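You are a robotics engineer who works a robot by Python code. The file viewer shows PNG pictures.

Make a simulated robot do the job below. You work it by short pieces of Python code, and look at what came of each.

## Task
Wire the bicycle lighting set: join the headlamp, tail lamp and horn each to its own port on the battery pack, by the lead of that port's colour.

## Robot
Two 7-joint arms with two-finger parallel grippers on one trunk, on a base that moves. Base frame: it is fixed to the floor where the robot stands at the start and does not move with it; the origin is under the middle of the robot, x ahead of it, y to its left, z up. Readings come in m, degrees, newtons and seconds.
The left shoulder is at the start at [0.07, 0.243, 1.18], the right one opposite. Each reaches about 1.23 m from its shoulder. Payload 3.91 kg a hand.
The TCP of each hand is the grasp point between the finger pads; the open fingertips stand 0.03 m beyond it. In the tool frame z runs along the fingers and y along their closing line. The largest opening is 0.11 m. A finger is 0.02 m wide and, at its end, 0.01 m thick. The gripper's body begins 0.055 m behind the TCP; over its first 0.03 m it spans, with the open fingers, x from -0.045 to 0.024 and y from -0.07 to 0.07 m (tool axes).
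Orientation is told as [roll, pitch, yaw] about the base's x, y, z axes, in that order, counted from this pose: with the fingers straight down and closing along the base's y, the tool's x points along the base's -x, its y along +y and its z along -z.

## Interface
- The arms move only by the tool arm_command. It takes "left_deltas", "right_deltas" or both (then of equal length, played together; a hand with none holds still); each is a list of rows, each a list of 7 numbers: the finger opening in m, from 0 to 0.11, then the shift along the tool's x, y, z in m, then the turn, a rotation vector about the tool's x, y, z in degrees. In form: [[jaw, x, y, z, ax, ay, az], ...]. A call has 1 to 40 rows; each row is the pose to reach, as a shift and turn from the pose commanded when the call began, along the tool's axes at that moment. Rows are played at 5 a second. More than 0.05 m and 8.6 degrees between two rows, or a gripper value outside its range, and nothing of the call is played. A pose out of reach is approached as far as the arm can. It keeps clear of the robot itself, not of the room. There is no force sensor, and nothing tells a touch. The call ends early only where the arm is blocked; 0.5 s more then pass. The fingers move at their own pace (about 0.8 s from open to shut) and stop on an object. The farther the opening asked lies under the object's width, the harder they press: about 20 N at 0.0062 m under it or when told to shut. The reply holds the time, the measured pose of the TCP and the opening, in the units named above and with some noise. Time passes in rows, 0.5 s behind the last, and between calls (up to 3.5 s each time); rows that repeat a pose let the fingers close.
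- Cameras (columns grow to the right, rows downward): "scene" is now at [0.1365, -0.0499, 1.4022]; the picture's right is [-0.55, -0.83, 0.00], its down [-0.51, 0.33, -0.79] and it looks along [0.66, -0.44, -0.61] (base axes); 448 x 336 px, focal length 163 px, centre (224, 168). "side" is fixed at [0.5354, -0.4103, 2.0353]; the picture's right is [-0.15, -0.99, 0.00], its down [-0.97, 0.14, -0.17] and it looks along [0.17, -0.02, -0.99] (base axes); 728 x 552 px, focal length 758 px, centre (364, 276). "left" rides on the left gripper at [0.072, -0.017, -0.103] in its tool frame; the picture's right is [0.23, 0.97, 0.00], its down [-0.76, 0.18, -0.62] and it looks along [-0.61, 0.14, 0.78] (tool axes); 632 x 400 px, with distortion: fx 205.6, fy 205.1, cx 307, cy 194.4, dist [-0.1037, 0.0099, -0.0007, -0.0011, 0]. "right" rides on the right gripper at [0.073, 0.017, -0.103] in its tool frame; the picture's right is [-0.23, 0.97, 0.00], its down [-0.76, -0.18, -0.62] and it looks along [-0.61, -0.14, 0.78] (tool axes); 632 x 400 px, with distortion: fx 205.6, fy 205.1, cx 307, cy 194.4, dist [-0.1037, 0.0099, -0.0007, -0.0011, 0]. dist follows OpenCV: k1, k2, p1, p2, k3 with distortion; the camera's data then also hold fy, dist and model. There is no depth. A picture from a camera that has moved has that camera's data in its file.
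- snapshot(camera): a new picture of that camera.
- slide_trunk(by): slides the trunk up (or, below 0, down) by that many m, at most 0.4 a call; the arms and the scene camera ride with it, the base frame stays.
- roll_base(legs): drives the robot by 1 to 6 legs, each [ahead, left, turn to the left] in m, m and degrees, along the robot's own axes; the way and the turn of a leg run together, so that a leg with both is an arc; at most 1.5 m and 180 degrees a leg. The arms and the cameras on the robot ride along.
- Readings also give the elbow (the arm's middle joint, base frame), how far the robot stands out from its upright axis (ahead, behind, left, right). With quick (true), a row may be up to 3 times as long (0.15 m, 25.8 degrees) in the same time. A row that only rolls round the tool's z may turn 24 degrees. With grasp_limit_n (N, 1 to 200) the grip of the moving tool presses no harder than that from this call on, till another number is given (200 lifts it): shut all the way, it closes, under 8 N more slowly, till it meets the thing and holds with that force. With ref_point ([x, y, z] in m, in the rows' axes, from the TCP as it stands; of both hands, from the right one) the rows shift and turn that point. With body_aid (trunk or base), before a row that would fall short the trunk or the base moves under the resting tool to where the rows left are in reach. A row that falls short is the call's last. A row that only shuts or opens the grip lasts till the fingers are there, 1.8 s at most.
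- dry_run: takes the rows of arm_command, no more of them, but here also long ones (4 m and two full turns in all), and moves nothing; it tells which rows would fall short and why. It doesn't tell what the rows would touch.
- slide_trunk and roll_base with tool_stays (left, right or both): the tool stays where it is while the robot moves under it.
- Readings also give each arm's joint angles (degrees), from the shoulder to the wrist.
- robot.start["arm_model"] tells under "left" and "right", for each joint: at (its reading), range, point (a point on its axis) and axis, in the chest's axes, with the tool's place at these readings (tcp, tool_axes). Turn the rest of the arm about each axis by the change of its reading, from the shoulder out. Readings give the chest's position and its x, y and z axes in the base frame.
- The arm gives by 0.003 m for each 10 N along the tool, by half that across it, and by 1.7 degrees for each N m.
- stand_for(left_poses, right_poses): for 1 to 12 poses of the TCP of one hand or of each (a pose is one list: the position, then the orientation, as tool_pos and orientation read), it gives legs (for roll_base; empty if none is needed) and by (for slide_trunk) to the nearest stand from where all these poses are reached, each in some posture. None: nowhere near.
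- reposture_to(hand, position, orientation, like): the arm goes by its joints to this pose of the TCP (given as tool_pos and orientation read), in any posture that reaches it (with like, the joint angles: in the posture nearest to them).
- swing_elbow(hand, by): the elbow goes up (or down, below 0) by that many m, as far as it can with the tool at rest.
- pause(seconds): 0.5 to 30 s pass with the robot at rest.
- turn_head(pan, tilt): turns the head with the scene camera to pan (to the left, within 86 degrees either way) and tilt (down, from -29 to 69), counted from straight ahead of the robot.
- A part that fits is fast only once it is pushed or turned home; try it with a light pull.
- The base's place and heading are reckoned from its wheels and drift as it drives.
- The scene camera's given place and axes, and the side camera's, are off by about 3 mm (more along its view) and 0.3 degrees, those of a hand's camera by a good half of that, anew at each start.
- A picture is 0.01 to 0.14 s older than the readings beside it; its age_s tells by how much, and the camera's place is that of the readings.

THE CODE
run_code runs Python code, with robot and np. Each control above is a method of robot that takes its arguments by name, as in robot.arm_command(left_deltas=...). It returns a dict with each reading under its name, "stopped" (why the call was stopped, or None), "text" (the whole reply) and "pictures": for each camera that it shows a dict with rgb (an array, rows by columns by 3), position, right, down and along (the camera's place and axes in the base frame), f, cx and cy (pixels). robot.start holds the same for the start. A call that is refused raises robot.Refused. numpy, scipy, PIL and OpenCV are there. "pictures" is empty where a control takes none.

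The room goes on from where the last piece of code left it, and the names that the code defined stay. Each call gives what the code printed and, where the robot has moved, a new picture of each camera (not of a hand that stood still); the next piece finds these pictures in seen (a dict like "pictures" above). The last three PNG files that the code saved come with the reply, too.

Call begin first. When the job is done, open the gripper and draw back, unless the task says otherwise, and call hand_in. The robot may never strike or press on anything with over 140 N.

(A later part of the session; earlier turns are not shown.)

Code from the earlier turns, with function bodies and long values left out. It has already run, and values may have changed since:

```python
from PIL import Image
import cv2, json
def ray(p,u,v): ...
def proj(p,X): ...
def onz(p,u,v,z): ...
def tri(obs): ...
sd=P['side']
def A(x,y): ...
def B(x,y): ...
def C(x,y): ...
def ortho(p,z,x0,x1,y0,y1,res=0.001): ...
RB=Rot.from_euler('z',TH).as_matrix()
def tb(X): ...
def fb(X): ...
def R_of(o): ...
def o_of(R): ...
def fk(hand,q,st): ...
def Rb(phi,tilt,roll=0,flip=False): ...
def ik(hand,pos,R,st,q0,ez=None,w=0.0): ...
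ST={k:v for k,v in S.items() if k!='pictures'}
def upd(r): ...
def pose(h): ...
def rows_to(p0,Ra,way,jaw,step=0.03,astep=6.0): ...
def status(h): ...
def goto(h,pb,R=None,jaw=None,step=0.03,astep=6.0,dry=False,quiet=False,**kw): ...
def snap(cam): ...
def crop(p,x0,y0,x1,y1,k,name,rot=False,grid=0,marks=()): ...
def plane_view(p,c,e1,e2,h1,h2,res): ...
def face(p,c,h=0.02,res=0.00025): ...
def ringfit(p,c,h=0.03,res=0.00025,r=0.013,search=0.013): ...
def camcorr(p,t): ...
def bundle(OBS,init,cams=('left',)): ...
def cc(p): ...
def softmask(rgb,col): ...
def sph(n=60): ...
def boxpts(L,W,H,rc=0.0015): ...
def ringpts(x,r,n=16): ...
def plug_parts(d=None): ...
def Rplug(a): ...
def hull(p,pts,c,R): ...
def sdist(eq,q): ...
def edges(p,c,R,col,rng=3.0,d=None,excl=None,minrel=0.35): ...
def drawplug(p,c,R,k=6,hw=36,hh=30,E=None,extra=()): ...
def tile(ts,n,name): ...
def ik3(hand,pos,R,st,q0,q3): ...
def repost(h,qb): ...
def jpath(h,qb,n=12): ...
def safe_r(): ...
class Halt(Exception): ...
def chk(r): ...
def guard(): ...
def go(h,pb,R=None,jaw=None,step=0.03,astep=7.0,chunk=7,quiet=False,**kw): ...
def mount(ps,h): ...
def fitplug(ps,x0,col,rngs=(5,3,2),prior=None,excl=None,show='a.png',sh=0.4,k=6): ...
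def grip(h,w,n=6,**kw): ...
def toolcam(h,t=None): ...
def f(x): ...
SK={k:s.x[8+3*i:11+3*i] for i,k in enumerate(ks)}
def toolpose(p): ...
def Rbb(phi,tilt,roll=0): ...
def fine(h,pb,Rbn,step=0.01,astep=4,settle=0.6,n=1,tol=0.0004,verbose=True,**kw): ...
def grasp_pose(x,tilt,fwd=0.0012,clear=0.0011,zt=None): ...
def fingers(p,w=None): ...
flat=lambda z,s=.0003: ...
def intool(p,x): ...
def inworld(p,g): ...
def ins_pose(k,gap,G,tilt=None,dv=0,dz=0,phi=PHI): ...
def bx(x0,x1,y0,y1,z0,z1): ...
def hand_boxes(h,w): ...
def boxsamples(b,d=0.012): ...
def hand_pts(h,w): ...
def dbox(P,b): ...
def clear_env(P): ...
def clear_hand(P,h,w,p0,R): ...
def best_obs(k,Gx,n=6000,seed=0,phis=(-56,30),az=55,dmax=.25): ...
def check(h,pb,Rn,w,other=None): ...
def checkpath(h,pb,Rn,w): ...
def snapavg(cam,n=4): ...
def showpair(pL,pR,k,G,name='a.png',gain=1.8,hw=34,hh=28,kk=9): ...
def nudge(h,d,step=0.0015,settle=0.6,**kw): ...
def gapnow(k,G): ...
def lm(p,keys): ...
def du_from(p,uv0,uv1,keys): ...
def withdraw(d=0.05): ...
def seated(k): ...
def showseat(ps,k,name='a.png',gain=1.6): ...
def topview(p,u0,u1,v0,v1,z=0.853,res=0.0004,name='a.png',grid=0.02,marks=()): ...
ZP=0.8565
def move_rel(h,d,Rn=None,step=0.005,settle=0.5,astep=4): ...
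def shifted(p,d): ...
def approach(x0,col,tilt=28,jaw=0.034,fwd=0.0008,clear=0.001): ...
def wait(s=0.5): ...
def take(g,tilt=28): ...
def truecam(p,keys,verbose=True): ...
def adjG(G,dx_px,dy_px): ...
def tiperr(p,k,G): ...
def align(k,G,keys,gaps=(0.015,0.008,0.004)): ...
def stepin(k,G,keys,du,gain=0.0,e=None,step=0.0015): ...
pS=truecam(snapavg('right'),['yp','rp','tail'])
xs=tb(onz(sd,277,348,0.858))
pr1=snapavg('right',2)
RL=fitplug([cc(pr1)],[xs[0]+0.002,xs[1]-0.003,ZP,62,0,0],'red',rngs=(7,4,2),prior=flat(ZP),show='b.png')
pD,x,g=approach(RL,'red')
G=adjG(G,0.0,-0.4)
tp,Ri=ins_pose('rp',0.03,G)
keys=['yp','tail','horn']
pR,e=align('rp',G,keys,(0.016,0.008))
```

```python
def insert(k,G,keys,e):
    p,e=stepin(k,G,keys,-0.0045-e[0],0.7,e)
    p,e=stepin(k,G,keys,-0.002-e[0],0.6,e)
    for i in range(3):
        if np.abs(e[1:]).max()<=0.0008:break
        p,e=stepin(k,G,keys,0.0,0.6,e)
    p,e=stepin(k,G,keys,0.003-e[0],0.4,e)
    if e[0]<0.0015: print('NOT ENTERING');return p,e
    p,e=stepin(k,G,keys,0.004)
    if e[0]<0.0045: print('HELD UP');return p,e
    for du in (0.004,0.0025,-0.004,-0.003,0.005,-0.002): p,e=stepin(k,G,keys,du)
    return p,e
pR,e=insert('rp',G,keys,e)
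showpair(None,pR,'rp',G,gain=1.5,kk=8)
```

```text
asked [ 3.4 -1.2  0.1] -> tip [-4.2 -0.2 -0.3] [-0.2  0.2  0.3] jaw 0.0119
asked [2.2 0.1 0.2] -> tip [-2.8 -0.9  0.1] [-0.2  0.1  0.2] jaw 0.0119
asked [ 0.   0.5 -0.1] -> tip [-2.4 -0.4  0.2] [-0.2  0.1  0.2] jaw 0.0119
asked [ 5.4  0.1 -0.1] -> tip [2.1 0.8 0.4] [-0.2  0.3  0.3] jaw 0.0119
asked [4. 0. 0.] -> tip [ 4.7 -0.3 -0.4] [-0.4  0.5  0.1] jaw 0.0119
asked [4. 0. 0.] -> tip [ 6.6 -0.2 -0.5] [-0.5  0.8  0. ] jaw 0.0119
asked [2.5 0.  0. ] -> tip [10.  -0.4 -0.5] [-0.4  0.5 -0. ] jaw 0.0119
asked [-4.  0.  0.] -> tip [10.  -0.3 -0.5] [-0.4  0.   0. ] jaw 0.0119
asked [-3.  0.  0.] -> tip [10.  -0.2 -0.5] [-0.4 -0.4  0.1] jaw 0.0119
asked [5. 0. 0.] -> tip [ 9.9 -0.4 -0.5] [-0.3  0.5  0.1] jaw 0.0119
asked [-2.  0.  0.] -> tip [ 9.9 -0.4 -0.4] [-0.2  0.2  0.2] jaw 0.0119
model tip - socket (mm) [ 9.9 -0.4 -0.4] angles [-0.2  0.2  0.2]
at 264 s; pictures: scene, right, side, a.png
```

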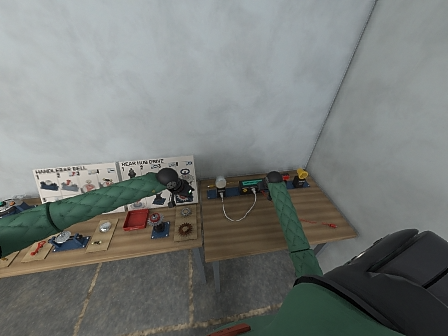

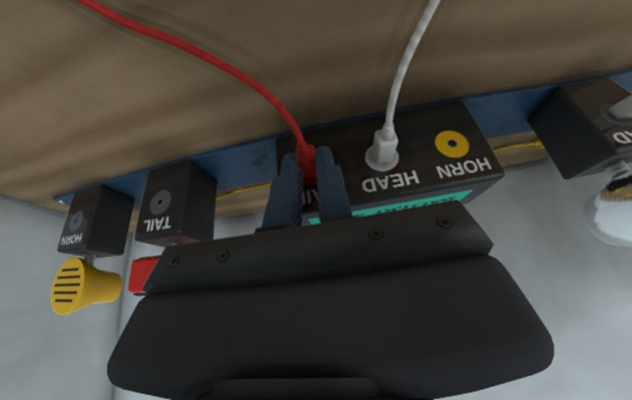

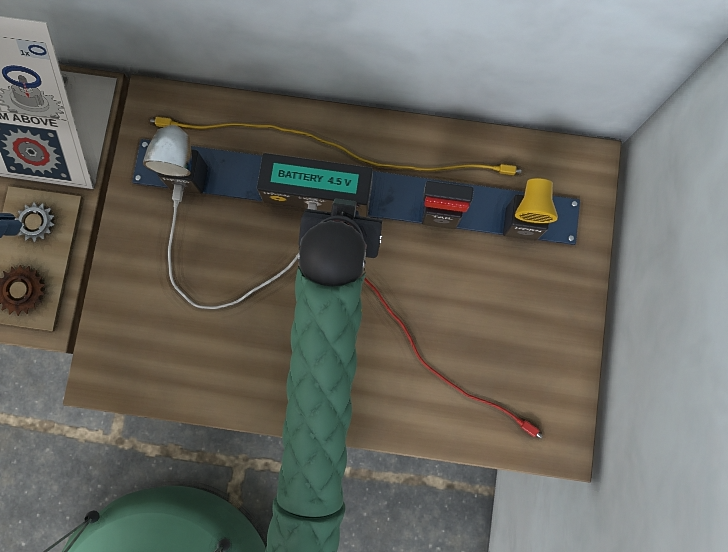

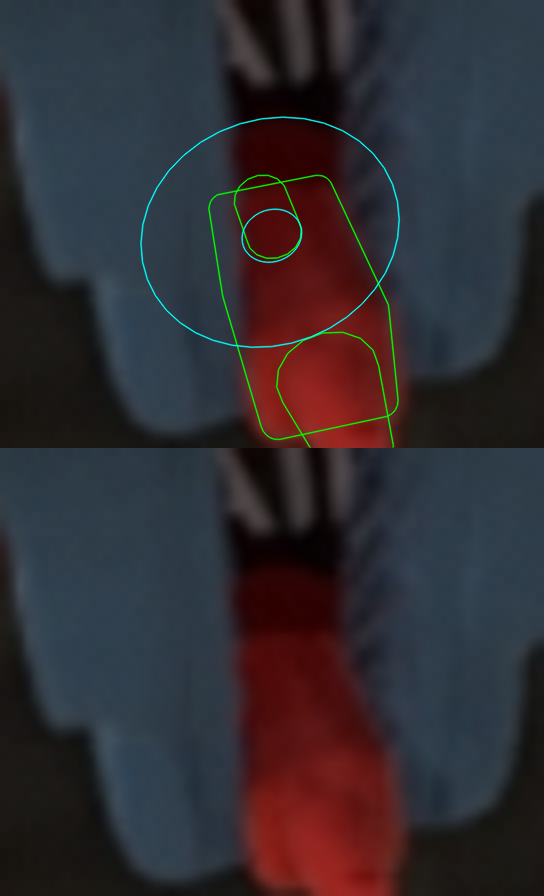

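```python
grip('right',0.03,5);withdraw(0.05)
go('right',[0.86,-0.235,0.965],Rb(55,20),jaw=0.06);wait(0.5);pa=snapavg('right')
go('right',[0.84,-0.10,0.965],Rb(-45,20));wait(0.5);pb=snapavg('right')
def zoomat(p,X,hw=45,hh=35,k=7,gain=1.4,ks=()):
    q=dict(cc(p));q['rgb']=np.clip(p['rgb'].astype(float)*gain,0,255).astype(np.uint8)
    u,v=proj(q,fb(X)).round().astype(int);x0=int(np.clip(u-hw,0,632-2*hw));y0=int(np.clip(v-hh,0,400-2*hh))
    im=crop(q,x0,y0,x0+2*hw,y0+2*hh,k,None).copy()
    T=lambda z:(((np.asarray(z)-[x0,y0]+.5)*k-.5)*16).round().astype(np.int32)
    a=np.linspace(0,2*np.pi,40)
    for kk in ks:
        x=seated(kk);cv2.polylines(im,[T(hull(q,plug_parts()[0],x[:3],Rplug(x[3:]))[0])],True,(0,255,0),1,cv2.LINE_AA,4)
        cv2.polylines(im,[T(proj(q,fb(SK[kk]+0.013*np.stack([0*a,np.cos(a),np.sin(a)],1))))],True,(0,255,255),1,cv2.LINE_AA,4)
    return im[::-1,::-1]
tile([zoomat(p,seated(k)[:3],ks=[k]) for p in (pa,pb) for k in('wp','rp')],2,'a.png')
```

```text
right jaw 0.0297
right bench [ 0.8605 -0.2354  0.9638] rpy_b [ -0.2 -19.9  55. ] jaw 0.0598 q [-4.0, 35.1, 17.7, 102.9, 50.2, -91.9, -43.6] elbow [ 0.33 -0.34  1.03]
right bench [ 0.8399 -0.0983  0.9664] rpy_b [ -0.  -20.1 -45.4] jaw 0.0598 q [5.2, 4.4, 16.0, 113.2, -11.5, -104.3, 41.1] elbow [ 0.33 -0.06  0.94]
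at 275 s; pictures: scene, right, side, a.png
```

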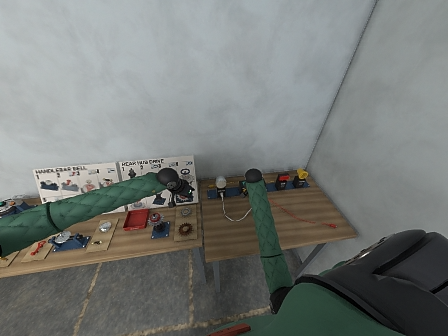

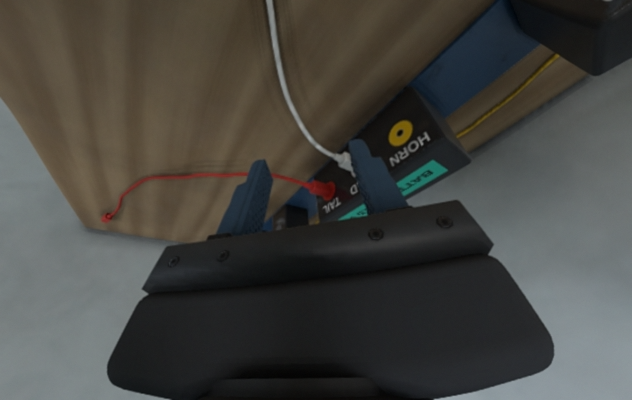

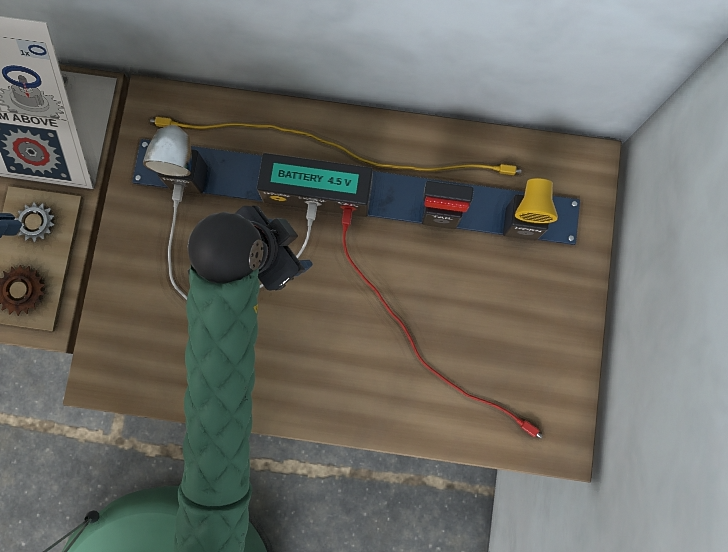

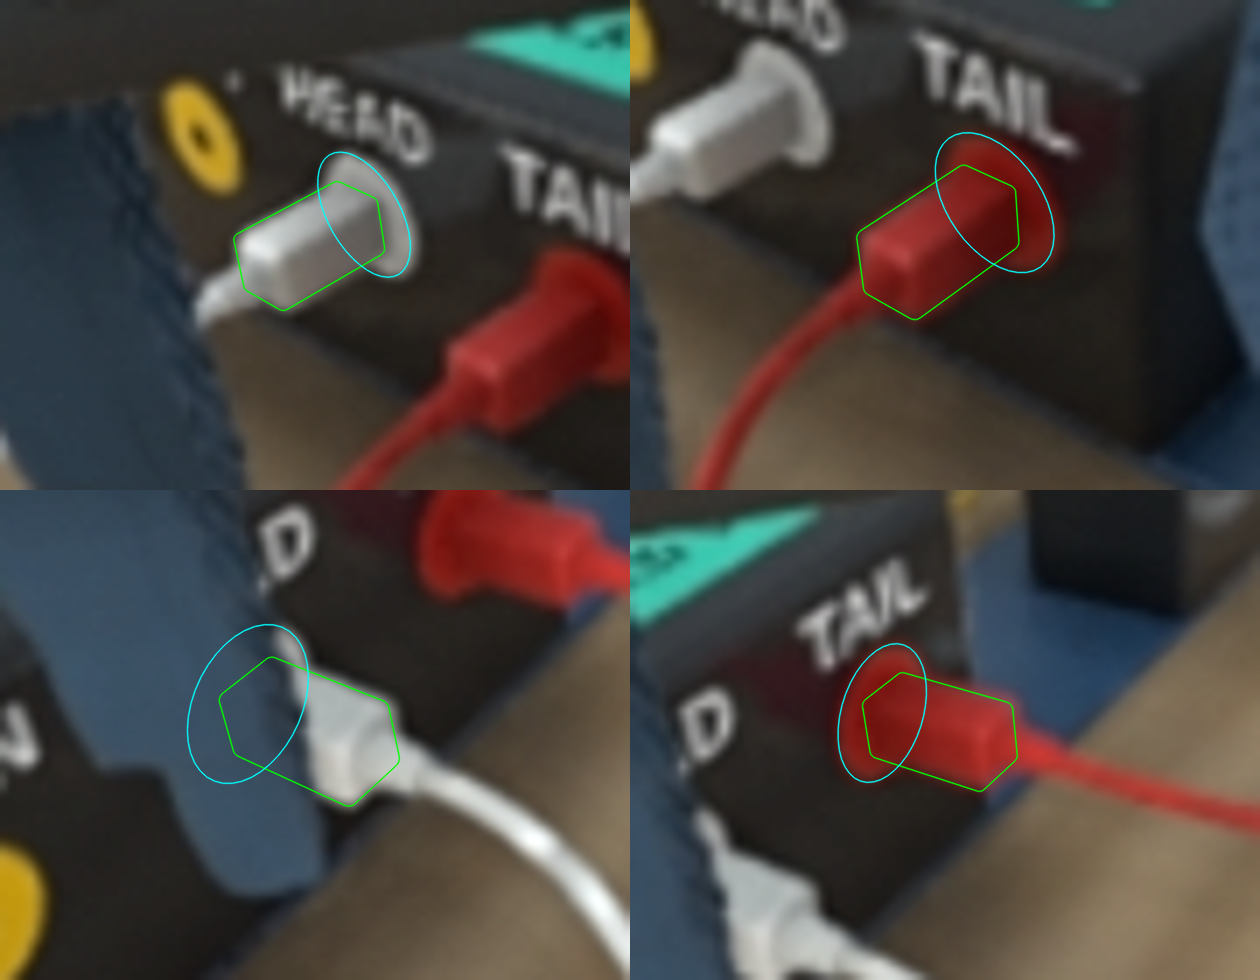

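```python
xs=tb(onz(sd,530,428,0.858))+[0.002,-0.003,0];print(xs)
tp,Rg=grasp_pose([xs[0],xs[1],ZP,-112,0,0],28)
print(check('right',tp+[0,0,.05],Rg,0.034))
q=np.array(ST['right_joint angles'])
for hgt in (0.06,0):
  for q3 in (50,40,30,20,10):
    qq,pts,e=ik3('right',fb(tp+[0,0,hgt]),RB@Rg,ST,q,q3);print(qq.round(0),tb(pts[3]).round(2),'%.2f'%e)
print(ST['chest position'])
```

```text
[ 0.6363 -0.5001  0.858 ]
(np.float64(0.051), 'table', np.float64(0.572))
[  -3.   11.   50.  107.  -19. -107.   72.] [ 0.27 -0.16  0.95] 0.00
[ -15.   23.   40.  107.   -1. -110.   90.] [ 0.2  -0.28  0.99] 0.00
[ -29.   40.   30.  107.   21. -106.  113.] [ 0.17 -0.43  1.1 ] 0.00
[-49.  64.  23. 107.  45. -90. 138.] [ 0.23 -0.55  1.3 ] 0.00
[-49.  64.  23. 107.  45. -90. 138.] [ 0.23 -0.55  1.3 ] 0.00
[  -3.    9.   50.  102.  -20. -100.   74.] [ 0.26 -0.15  0.94] 0.00
[ -13.   19.   40.  102.   -5. -104.   89.] [ 0.21 -0.25  0.97] 0.00
[ -24.   32.   30.  102.   12. -103.  107.] [ 0.18 -0.37  1.05] 0.00
[-34.  49.  20. 102.  30. -95. 126.] [ 0.19 -0.48  1.17] 0.00
[-46.  71.  10. 102.  47. -80. 145.] [ 0.28 -0.56  1.33] 0.00
[0.1597, 0.1399, 1.4703]
at 275 s; pictures: none, as the robot has not moved
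```

```python
go('right',[0.76,-0.30,0.97],Rb(-70,25),jaw=0.034)
go('right',[0.645,-0.47,0.945],Rb(-110,27))
wait(0.5);pr1=snapavg('right',2)
RR=fitplug([cc(pr1)],[xs[0],xs[1],ZP,-112,0,0],'red',rngs=(8,5,3,2),prior=flat(ZP),show='b.png')
```

```text
right bench [ 0.761  -0.303   0.9682] rpy_b [  0.2 -25.  -69.9] jaw 0.0339 q [-0.7, 7.2, 33.3, 115.8, -13.6, -103.0, 48.6] elbow [ 0.29 -0.11  0.94]
right bench [ 0.6452 -0.472   0.9488] rpy_b [  -0.3  -27.1 -109.6] jaw 0.0339 q [-0.3, 7.5, 52.2, 110.1, -21.9, -106.6, 65.8] elbow [ 0.28 -0.13  0.94]
plug [   0.6334   -0.4999    0.8565 -118.2886    0.0254    0.3176] grow 0.03 shifts [-0. -0.] rms 0.19 [49]
at 280 s; pictures: scene, right, side, b.png
```

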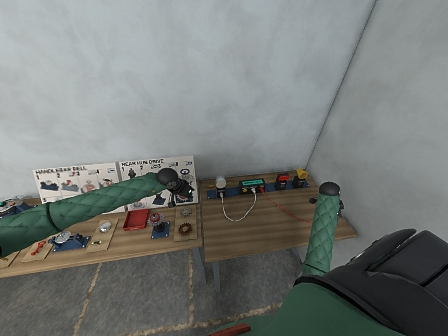

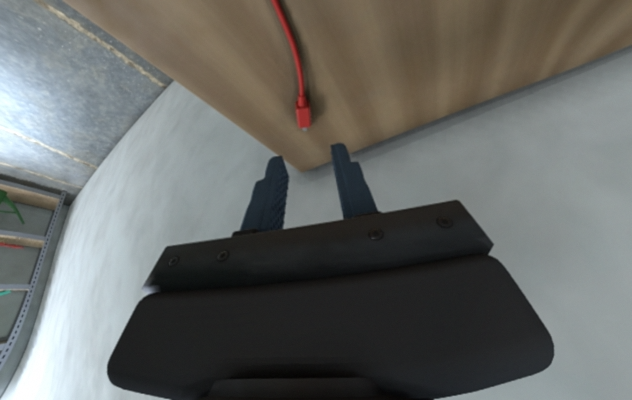

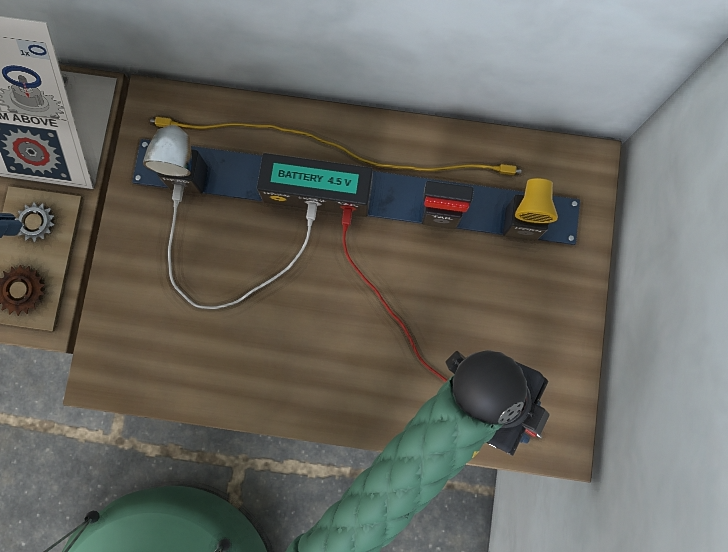

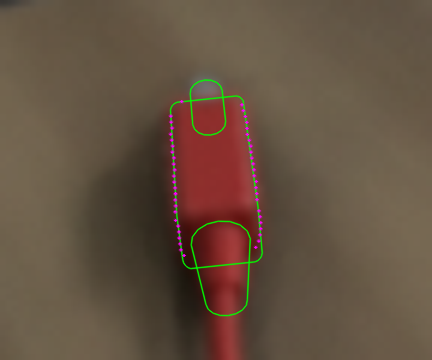

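```python
def take(g,tilt=28,lift=(0,0,0.045)):
    grip('right',0.016,4);grip('right',0.0,6)
    pE=snapavg('right',2)
    G=(np.array([g[0][0],0.0,g[0][2]]),Rbb(0,tilt).T)
    move_rel('right',lift,step=0.009)
    pF=snapavg('right',2)
    ts=[]
    for p in (pE,pF):
        xf=inworld(p,G);ts.append(drawplug(cc(p),xf[:3],Rplug(xf[3:]),k=8,hw=35,hh=40))
    tile(ts,2,'b.png');print('jaw',ST['right_gripper_width'])
    return G
pD,x,g=approach(RR,'red')
Image.fromarray(drawplug(cc(pD),x[:3],Rplug(x[3:]),k=6,hw=55,hh=45,extra=fingers(pD))).save('a.png')
if np.linalg.norm(g[0]-[0,0,0.0295])<0.002: G=take(g,lift=(0.015,0.015,0.045))
status('right')
```

```text
clearance (np.float64(0.001), 'table', np.float64(0.573)) fingers aside: (np.float64(0.06577822255248722), 'table')
plug [   0.6331   -0.5001    0.8565 -118.8552    0.172     0.012 ] grow -0.10 shifts [0. 0.] rms 0.23 [56]
plug [   0.6334   -0.4991    0.8565 -119.0056   -0.1447   -0.2443] grow -0.19 shifts [ 0. -0.] rms 0.28 [56]
plug [   0.6324   -0.5007    0.8565 -119.1199   -0.2647   -0.7477] grow -0.26 shifts [ 0. -0.] rms 0.31 [55]
plug [   0.6331   -0.5       0.8565 -119.314    -0.2582   -0.5213] grow -0.30 shifts [ 0. -0.] rms 0.37 [58]
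plug [   0.6328   -0.4989    0.8565 -120.2803   -0.183    -0.2946] grow -0.19 shifts [-0. -0.] rms 0.42 [56]
readings spread mm [[-0.2, -1.0, 0.7], [-0.2, -2.0, -0.2], [-0.3, -0.4, -0.0], [-0.3, 0.8, 0.4], [0.7, -0.4, -0.4]]
plug in tool [ 0.0005 -0.0009  0.0289]
right jaw 0.0163
right jaw 0.0123
jaw 0.0122
right bench [ 0.6549 -0.4718  0.9273] rpy_b [   0.   -27.9 -119.5] jaw 0.0122 q [2.8, 7.0, 52.7, 105.8, -26.7, -107.1, 73.5] elbow [ 0.31 -0.12  0.94]
at 291 s; pictures: scene, right, side, a.png, b.png
```

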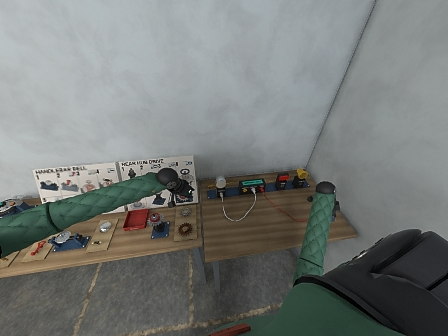

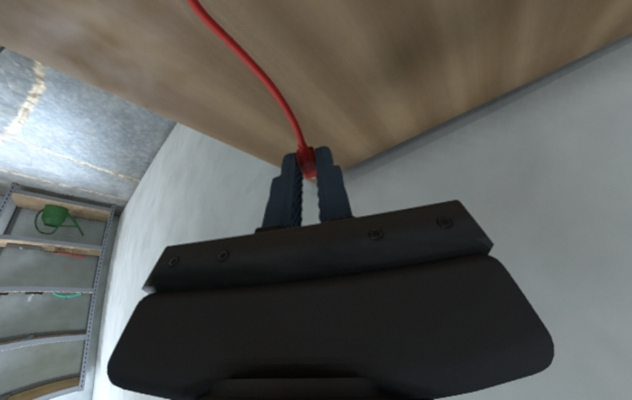

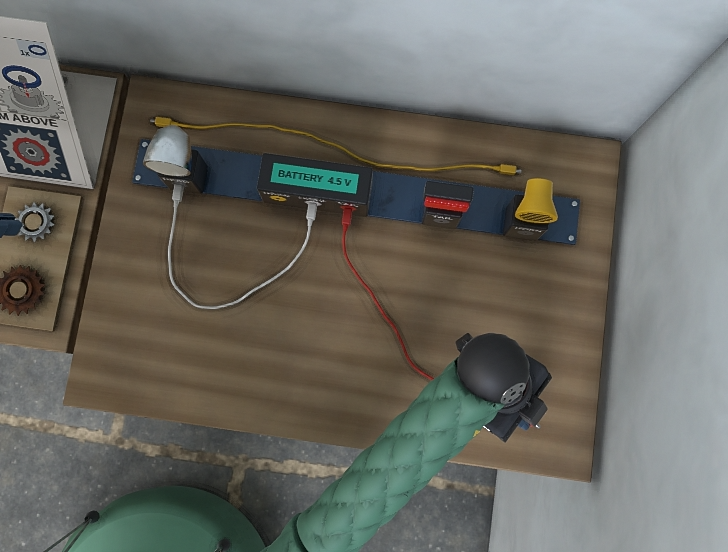

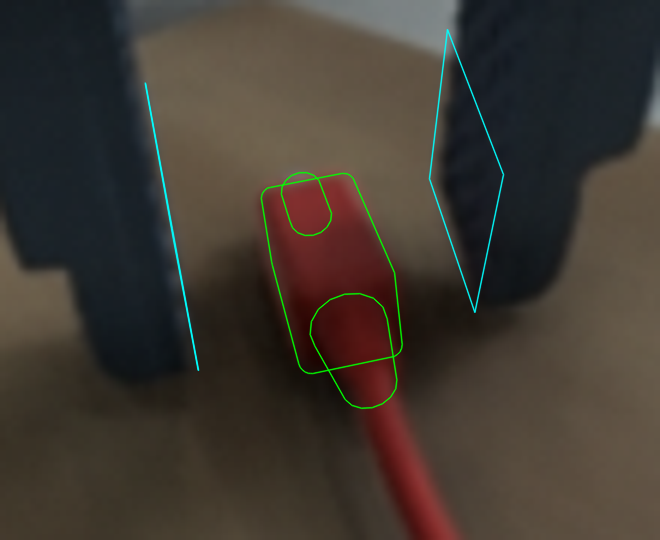

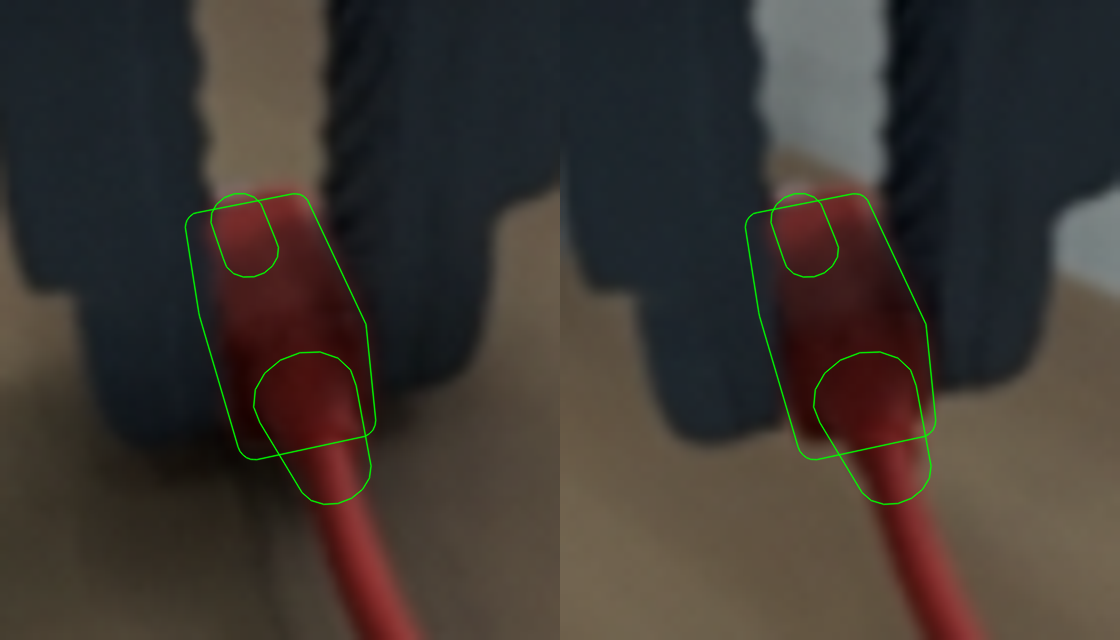

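```python
G=adjG(G,0.0,-1.3)
go('right',[0.70,-0.42,0.93],Rb(-85,28),step=0.012,astep=5)
go('right',[0.78,-0.37,0.93],Rb(-42,28),step=0.012,astep=5)
tp,Ri=ins_pose('tail',0.03,G)
go('right',tp+[0,0,0.001],RB@Ri,step=0.012,astep=5)
wait(0.5)
keys=['yp','horn']
pR,e=align('tail',G,keys,(0.016,0.008))
showpair(None,pR,'tail',G,gain=2.5,kk=9)
```

```text
right bench [ 0.6996 -0.4206  0.9285] rpy_b [  0.  -28.4 -84.9] jaw 0.0122 q [-4.2, 7.9, 43.5, 111.1, -15.4, -97.6, 54.6] elbow [ 0.25 -0.14  0.94]
right bench [ 0.7799 -0.3706  0.9313] rpy_b [ -0.1 -27.7 -42.1] jaw 0.0122 q [-8.5, 15.9, 34.6, 110.2, 5.1, -86.7, 29.4] elbow [ 0.24 -0.21  0.96]
right bench [ 0.8609 -0.3238  0.9285] rpy_b [  0.1 -28.   -0.4] jaw 0.0122 q [-8.2, 27.1, 26.4, 103.4, 29.2, -77.6, -0.4] elbow [ 0.27 -0.3   1.  ]
  landmarks ['yp', 'horn'] shift mm [-0.  -0.7  1. ] rot [-0.03 -0.03  0.06] res [ 0.   0.1 -0.1 -0. ]
 tip err [-29.5  -1.5   3.3] [-0.5  0.1 -0.1]
  landmarks ['yp', 'horn'] shift mm [-0.7 -1.   0.5] rot [-0.01 -0.06  0.04] res [ 0.   0.1 -0.1 -0. ]
 tip err [-17.5   1.1   1.2] [-0.6 -0.  -0.1]
  landmarks ['yp', 'horn'] shift mm [ 0.5 -0.4  1.1] rot [-0.04 -0.02 -0.02] res [-0.   0.  -0.   0.1]
 tip err [-8.2 -1.4 -0.9] [-0.6  0.1 -0. ]
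model tip - socket (mm) [-8.2 -1.4 -0.9] angles [-0.6  0.1 -0. ]
at 302 s; pictures: scene, right, side, a.png
```

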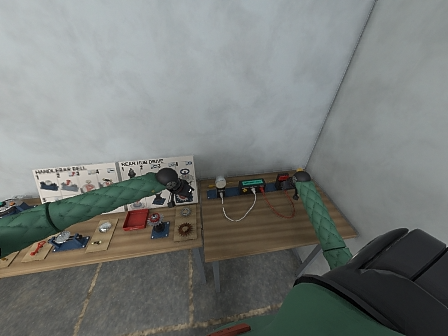

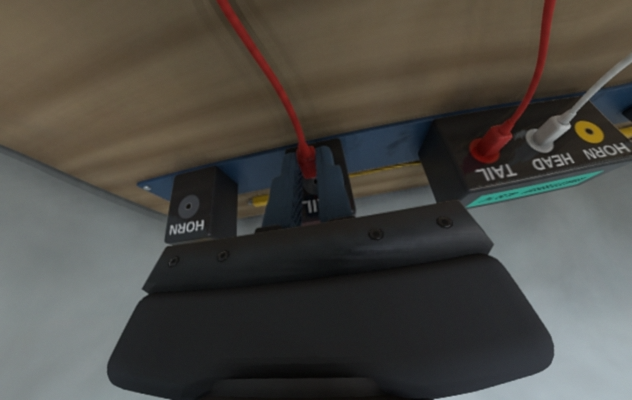

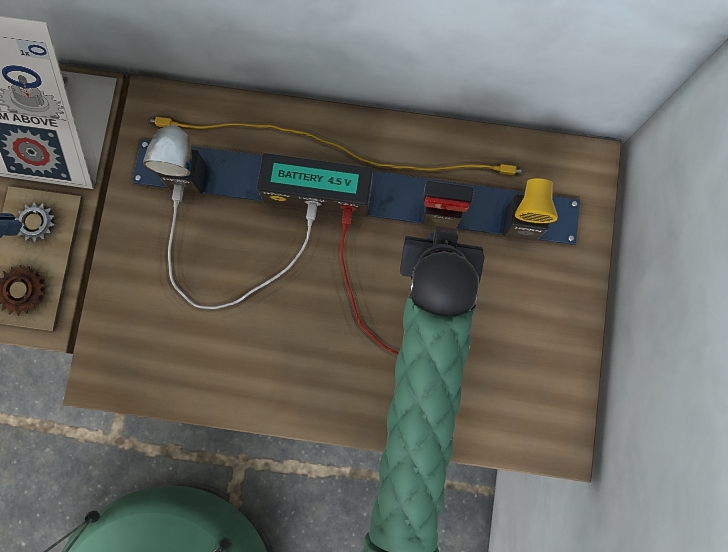

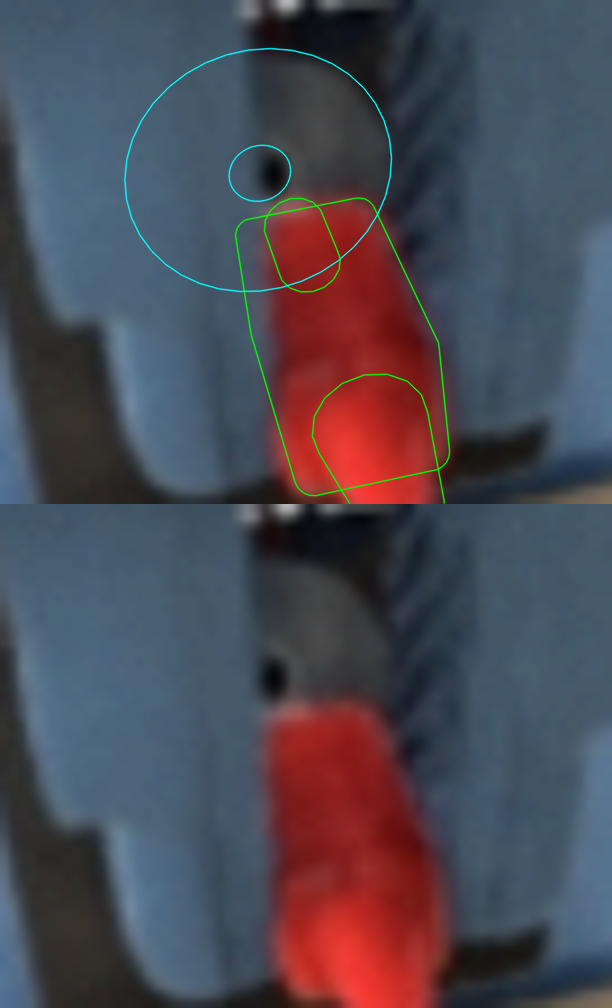

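```python
pR,e=insert('tail',G,keys,e)
showpair(None,pR,'tail',G,gain=2.5,kk=8)
```

```text
asked [3.7 1.  0.6] -> tip [-4.8 -0.7 -0.7] [-0.5  0.1 -0.1] jaw 0.0122
asked [2.8 0.4 0.4] -> tip [-1.9  0.   0.2] [-0.5  0.1 -0. ] jaw 0.0122
asked [ 4.9 -0.  -0.1] -> tip [2.3 0.1 0.2] [-0.7  0.5 -0.1] jaw 0.0122
asked [4. 0. 0.] -> tip [ 4.8 -0.1  0.1] [-0.6  0.8 -0.1] jaw 0.0122
asked [4. 0. 0.] -> tip [8.9 0.2 0. ] [-0.8  0.5 -0.2] jaw 0.0122
asked [2.5 0.  0. ] -> tip [ 9.1 -0.4 -0.1] [-0.6  0.8 -0.2] jaw 0.0122
asked [-4.  0.  0.] -> tip [ 9.1 -0.2 -0. ] [-0.7  0.3 -0.2] jaw 0.0122
asked [-3.  0.  0.] -> tip [ 9.1 -0.1 -0. ] [-0.7 -0.1 -0.2] jaw 0.0122
asked [5. 0. 0.] -> tip [ 9.1 -0.1 -0. ] [-0.6  0.7 -0.1] jaw 0.0122
asked [-2.  0.  0.] -> tip [ 9.1 -0.2 -0. ] [-0.6  0.4 -0.1] jaw 0.0122
model tip - socket (mm) [ 9.1 -0.2 -0. ] angles [-0.6  0.4 -0.1]
at 315 s; pictures: scene, right, side, a.png
```

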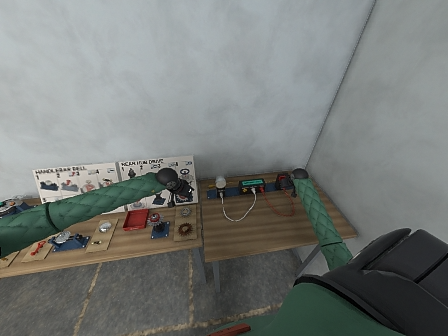

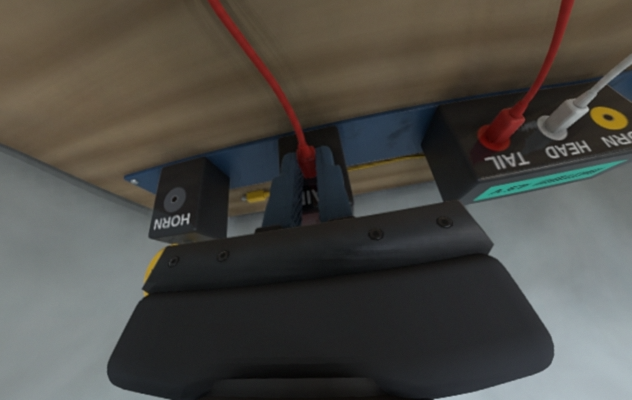

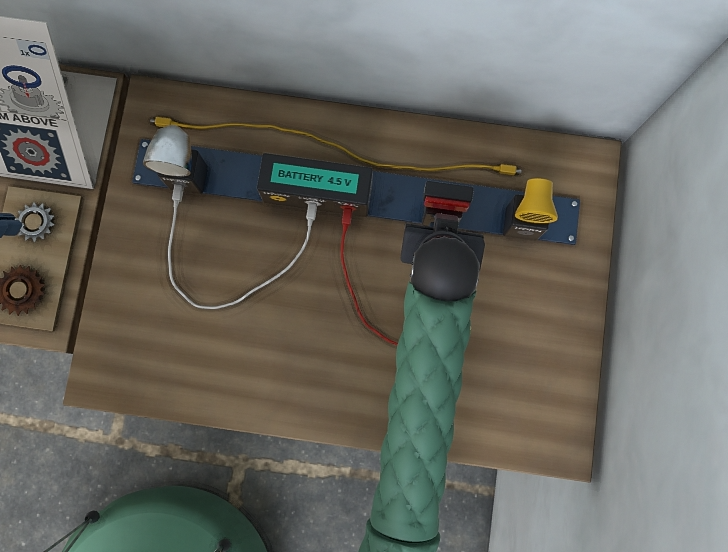

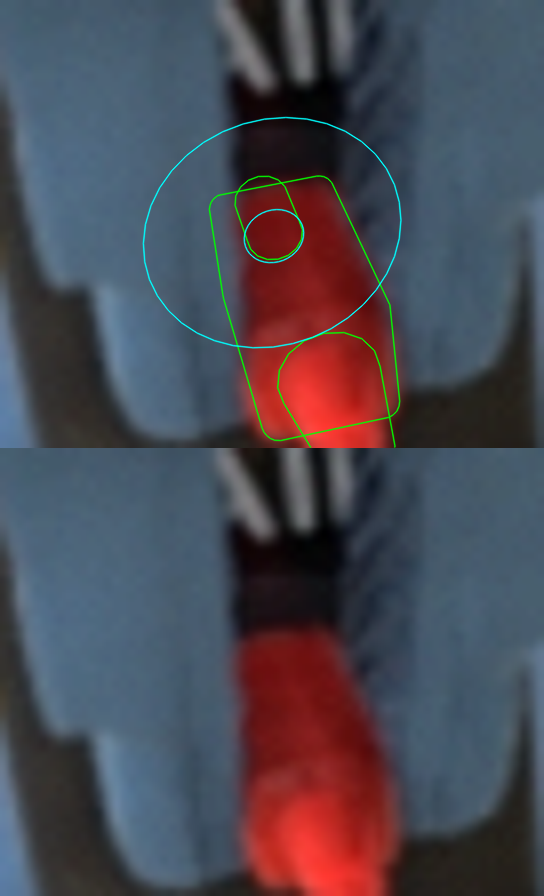

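```python
grip('right',0.03,5);withdraw(0.05)
pS=truecam(snapavg('right'),['yp','horn']);showseat([pS],'tail',gain=1.6)
go('right',[0.86,-0.30,1.09],Rb(20,20),jaw=0.03)
print(checkpath('right',[1.0,-0.12,1.08],Rbb(80,10),0.03))
go('right',[1.0,-0.12,1.08],Rb(80,10))
wait(0.5);py1=snapavg('right',2)
topview(py1,0.92,1.14,-0.36,0.2,z=0.8525,res=0.0005,name='b.png');
```

```text
right jaw 0.03
  landmarks ['yp', 'horn'] shift mm [-0.4  0.3  0.8] rot [-0.    0.03  0.03] res [ 0.1  0.  -0.  -0. ]
right bench [ 0.8587 -0.2982  1.089 ] rpy_b [  0.3 -20.1  19.8] jaw 0.03 q [-3.7, 38.7, 26.1, 111.2, 45.8, -98.5, -8.8] elbow [ 0.34 -0.37  1.06]
((np.float64(0.059), 'back'), np.float64(0.371))
right bench [ 1.0005 -0.12    1.0809] rpy_b [-0.1 -9.8 80.3] jaw 0.03 q [26.2, 43.5, -10.5, 91.7, 55.1, -103.5, -52.8] elbow [ 0.54 -0.33  1.13]
at 324 s; pictures: scene, right, side, a.png, b.png
```

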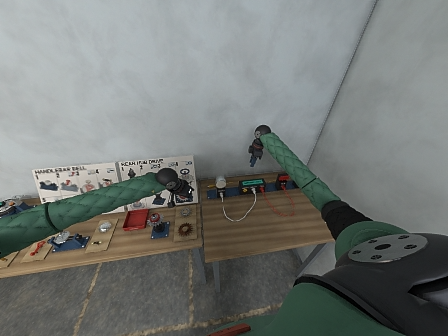

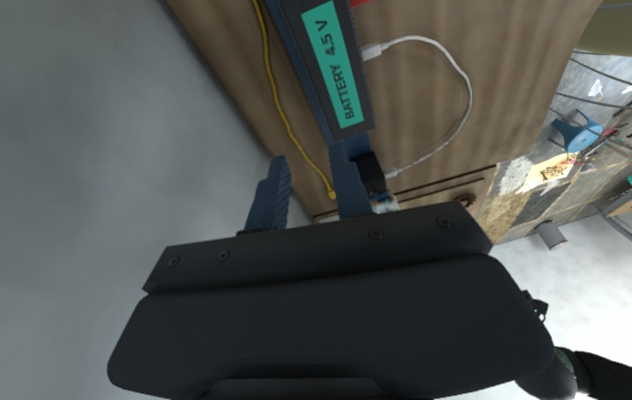

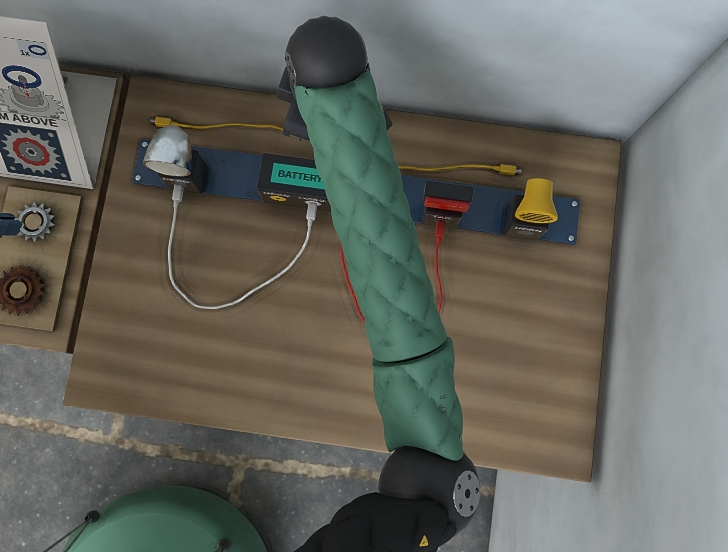

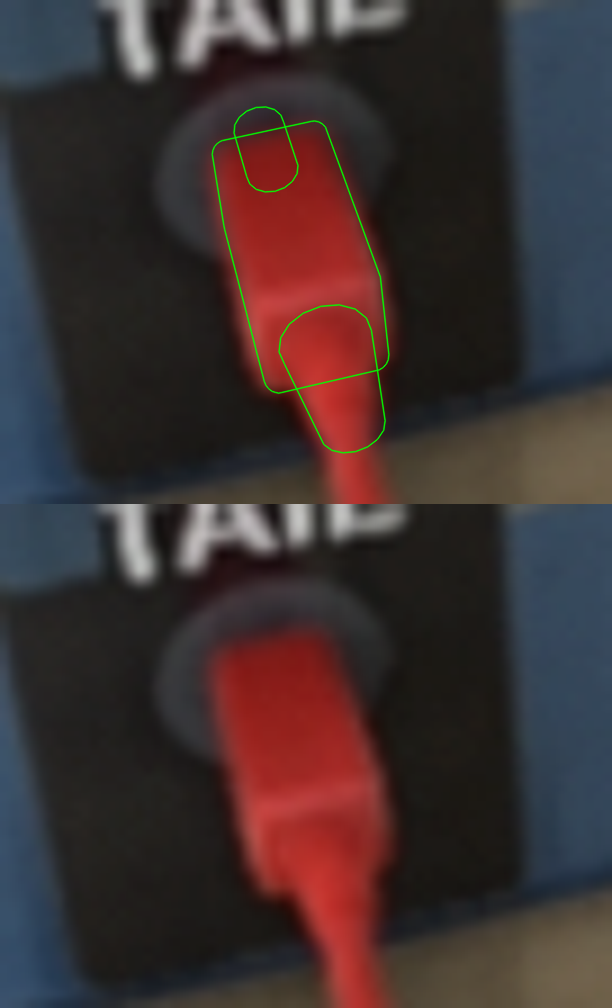

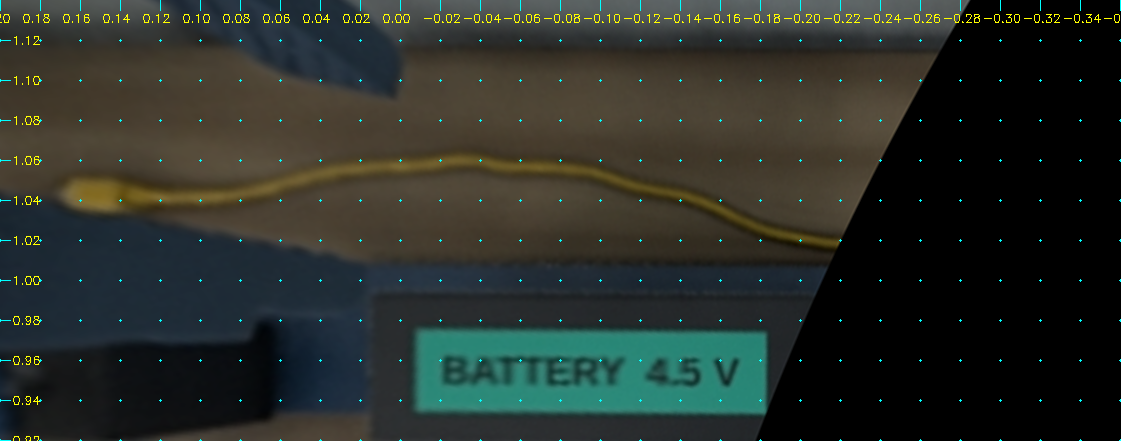

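```python
go('right',[0.95,-0.25,1.10],Rb(0,15))
wait(0.5);py2=snapavg('right',2)
print(checkpath('right',[1.02,-0.40,1.06],Rbb(-85,12),0.03))
go('right',[0.99,-0.33,1.09],Rb(-50,12))
go('right',[1.02,-0.40,1.06],Rb(-85,12))
wait(0.5);py3=snapavg('right',2)
crop(py2,100,0,520,220,3,'a.png',grid=20);crop(py3,200,0,500,220,4,'b.png',grid=20);crop(py1,260,0,420,220,4,'c.png',grid=20);
```

```text
right bench [ 0.9488 -0.2503  1.1016] rpy_b [ -0.1 -15.4   0.1] jaw 0.03 q [10.8, 42.5, 10.1, 102.8, 39.2, -101.8, 15.8] elbow [ 0.45 -0.36  1.09]
((np.float64(0.033), 'horn'), np.float64(0.443))
right bench [ 0.9909 -0.3269  1.0872] rpy_b [  0.1 -11.9 -50. ] jaw 0.03 q [19.0, 37.4, 13.6, 90.5, 22.7, -109.4, 50.3] elbow [ 0.5  -0.31  1.09]
right bench [ 1.0195 -0.4027  1.0638] rpy_b [ -0.  -12.1 -85.2] jaw 0.03 q [25.8, 35.2, 17.6, 77.1, 10.8, -109.5, 72.9] elbow [ 0.54 -0.28  1.09]
at 333 s; pictures: scene, right, side, a.png, b.png, c.png
```

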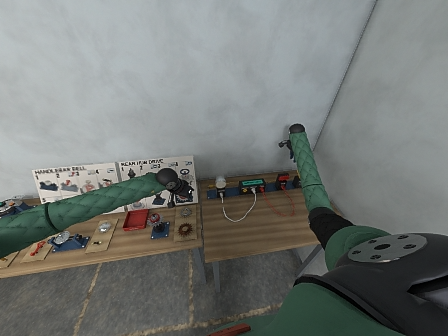

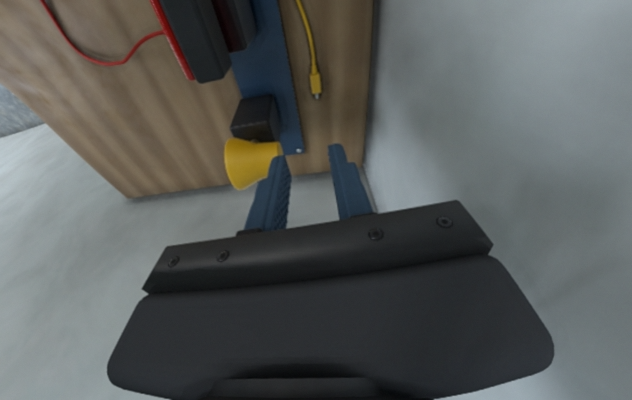

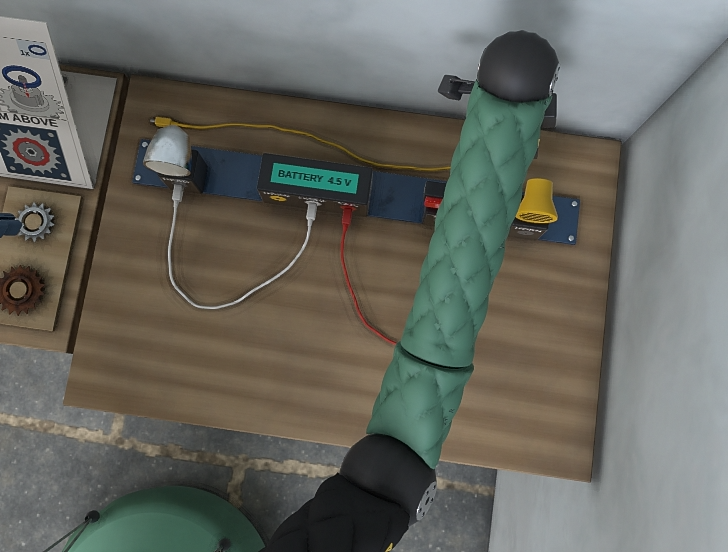

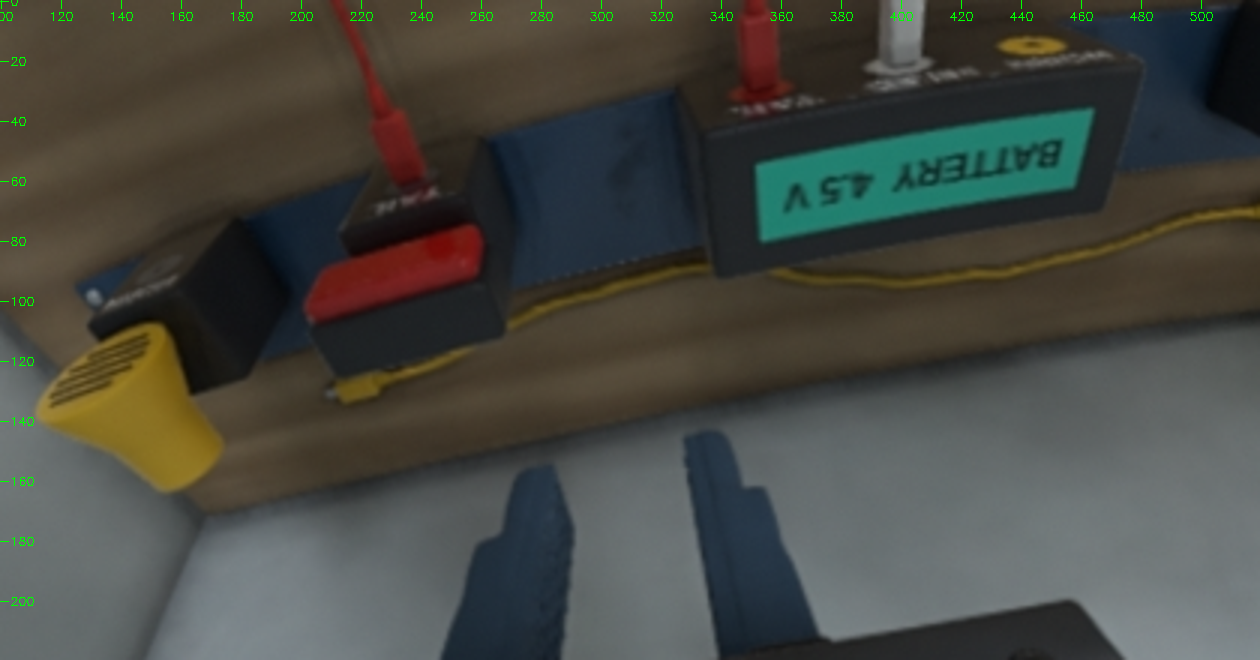

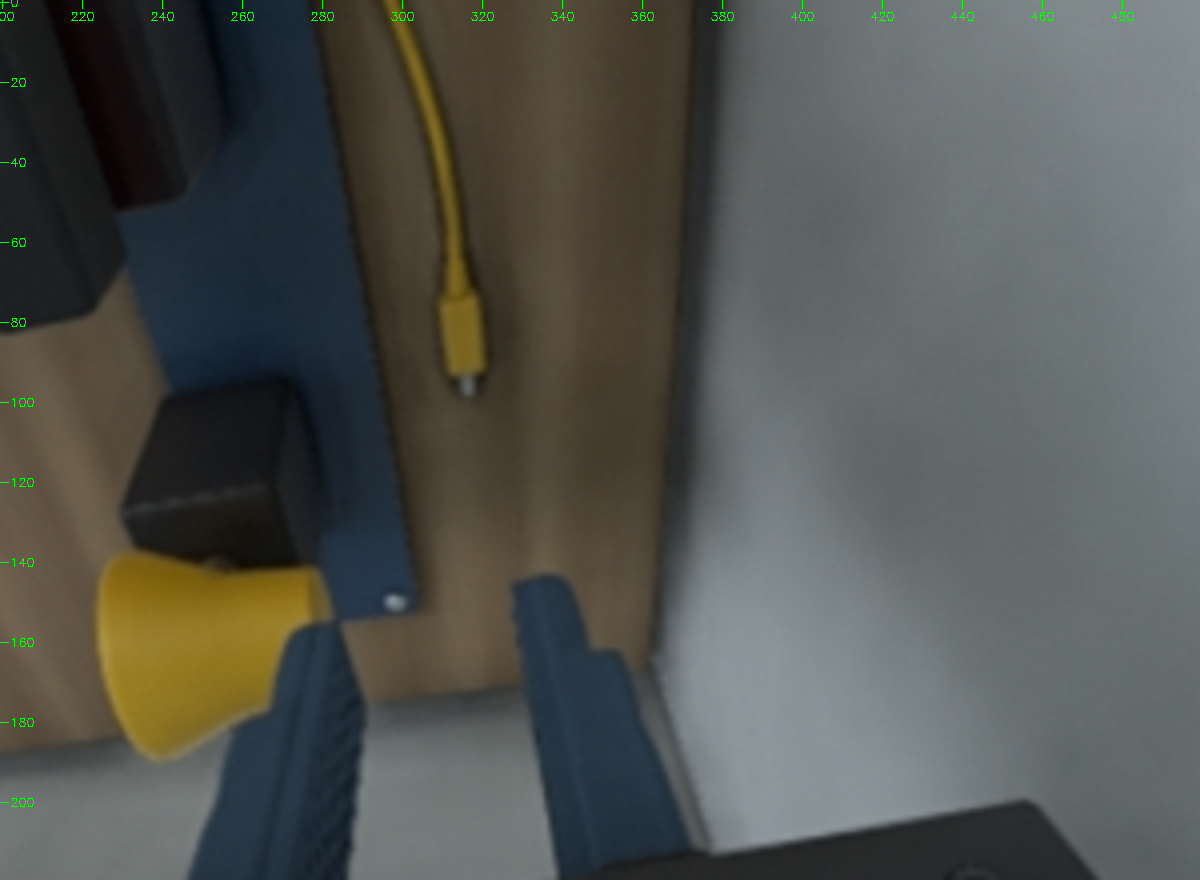

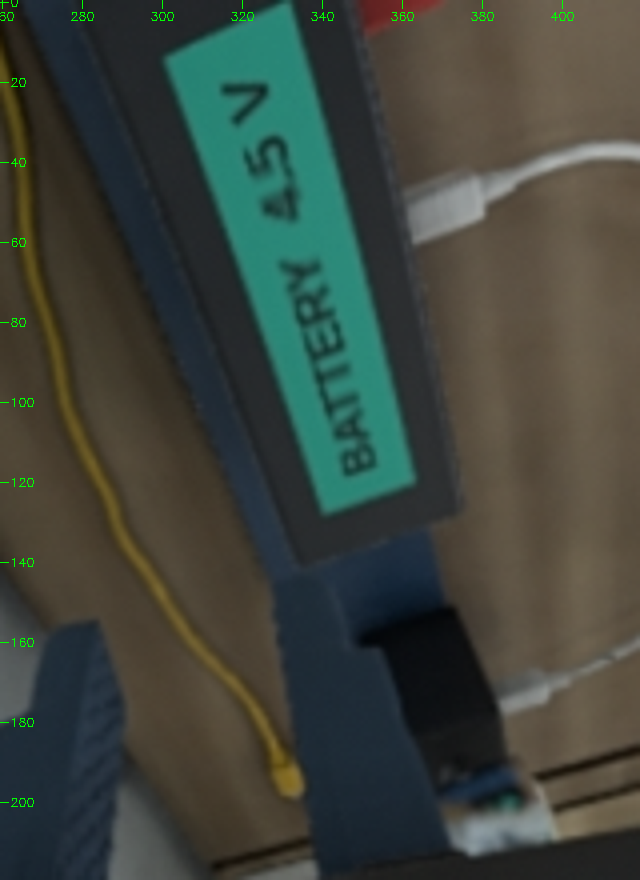

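```python
c1,c2,c3=cc(py1),cc(py2),cc(py3)
for n,ob in [('batt back-left top',[(c1,334.5,141),(c2,467,70)]),('batt front-left top',[(c1,374.5,128),(c2,480,20)]),
  ('tail back-right top',[(c2,211,125),(c3,222,77)]),('tail back-right top S',[(sd,*B(465,290)),(c2,211,125)]),('tail back-left top S',[(sd,*B(235,255)),(c2,268,111)]),
  ('horn rear top',[(c2,161,162),(sd,*B(803,245))]),('hornbase front-left top',[(c3,230,127),(sd,*B(665,470))])]:
    X,r_=tri(ob);print(n,tb(X),r_)
for uv in [(277,143),(283,153)]:
    o,d=ray(c3,*uv);o=tb(o);d=tb(d);print('horn rear',o+d*(-0.44-o[1])/d[1])
print('bench back edge',tb(onz(c3,371,20,.85)),tb(onz(c3,364,140,.85)),'wall',tb(onz(c3,378,20,.85)))
YR=fitplug([c2,c3],[1.038,-0.423,ZP,-87,0,0],'yellow',rngs=(5,3,2),prior=flat(ZP,.0005))
```

```text
batt back-left top [ 0.9866 -0.043   0.9328] [array([-0.1, -0.2]), array([0.3, 0. ])]
batt front-left top [ 0.9308 -0.0386  0.927 ] [array([-0.4, -0.9]), array([ 1.3, -0. ])]
tail back-right top [ 0.9609 -0.3587  0.9805] [array([ 1.4, -0.3]), array([-0. ,  2.2])]
tail back-right top S [ 0.9556 -0.3529  0.9923] [array([0.2, 0.8]), array([0.9, 0.9])]
tail back-left top S [ 0.9564 -0.2873  0.9929] [array([0.6, 0.9]), array([1.3, 0.8])]
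horn rear top [ 0.9834 -0.4463  0.9928] [array([-0.1, -0.1]), array([-0. , -0.1])]
hornbase front-left top [ 0.9287 -0.4252  0.9342] [array([-0.8, -0.9]), array([ 0.8, -0.3])]
horn rear [ 0.9844 -0.44    0.9617]
horn rear [ 0.9918 -0.44    0.9809]
bench back edge [ 1.1126 -0.3582  0.85  ] [ 1.1129 -0.5379  0.85  ] wall [ 1.1213 -0.3589  0.85  ]
plug [  1.037   -0.4243   0.8566 -87.0131  -0.3827   0.1381] grow -0.10 shifts [-0.2 -0.4  0.3 -0.1] rms 0.51 [12, 29]
at 333 s; pictures: a.png
```

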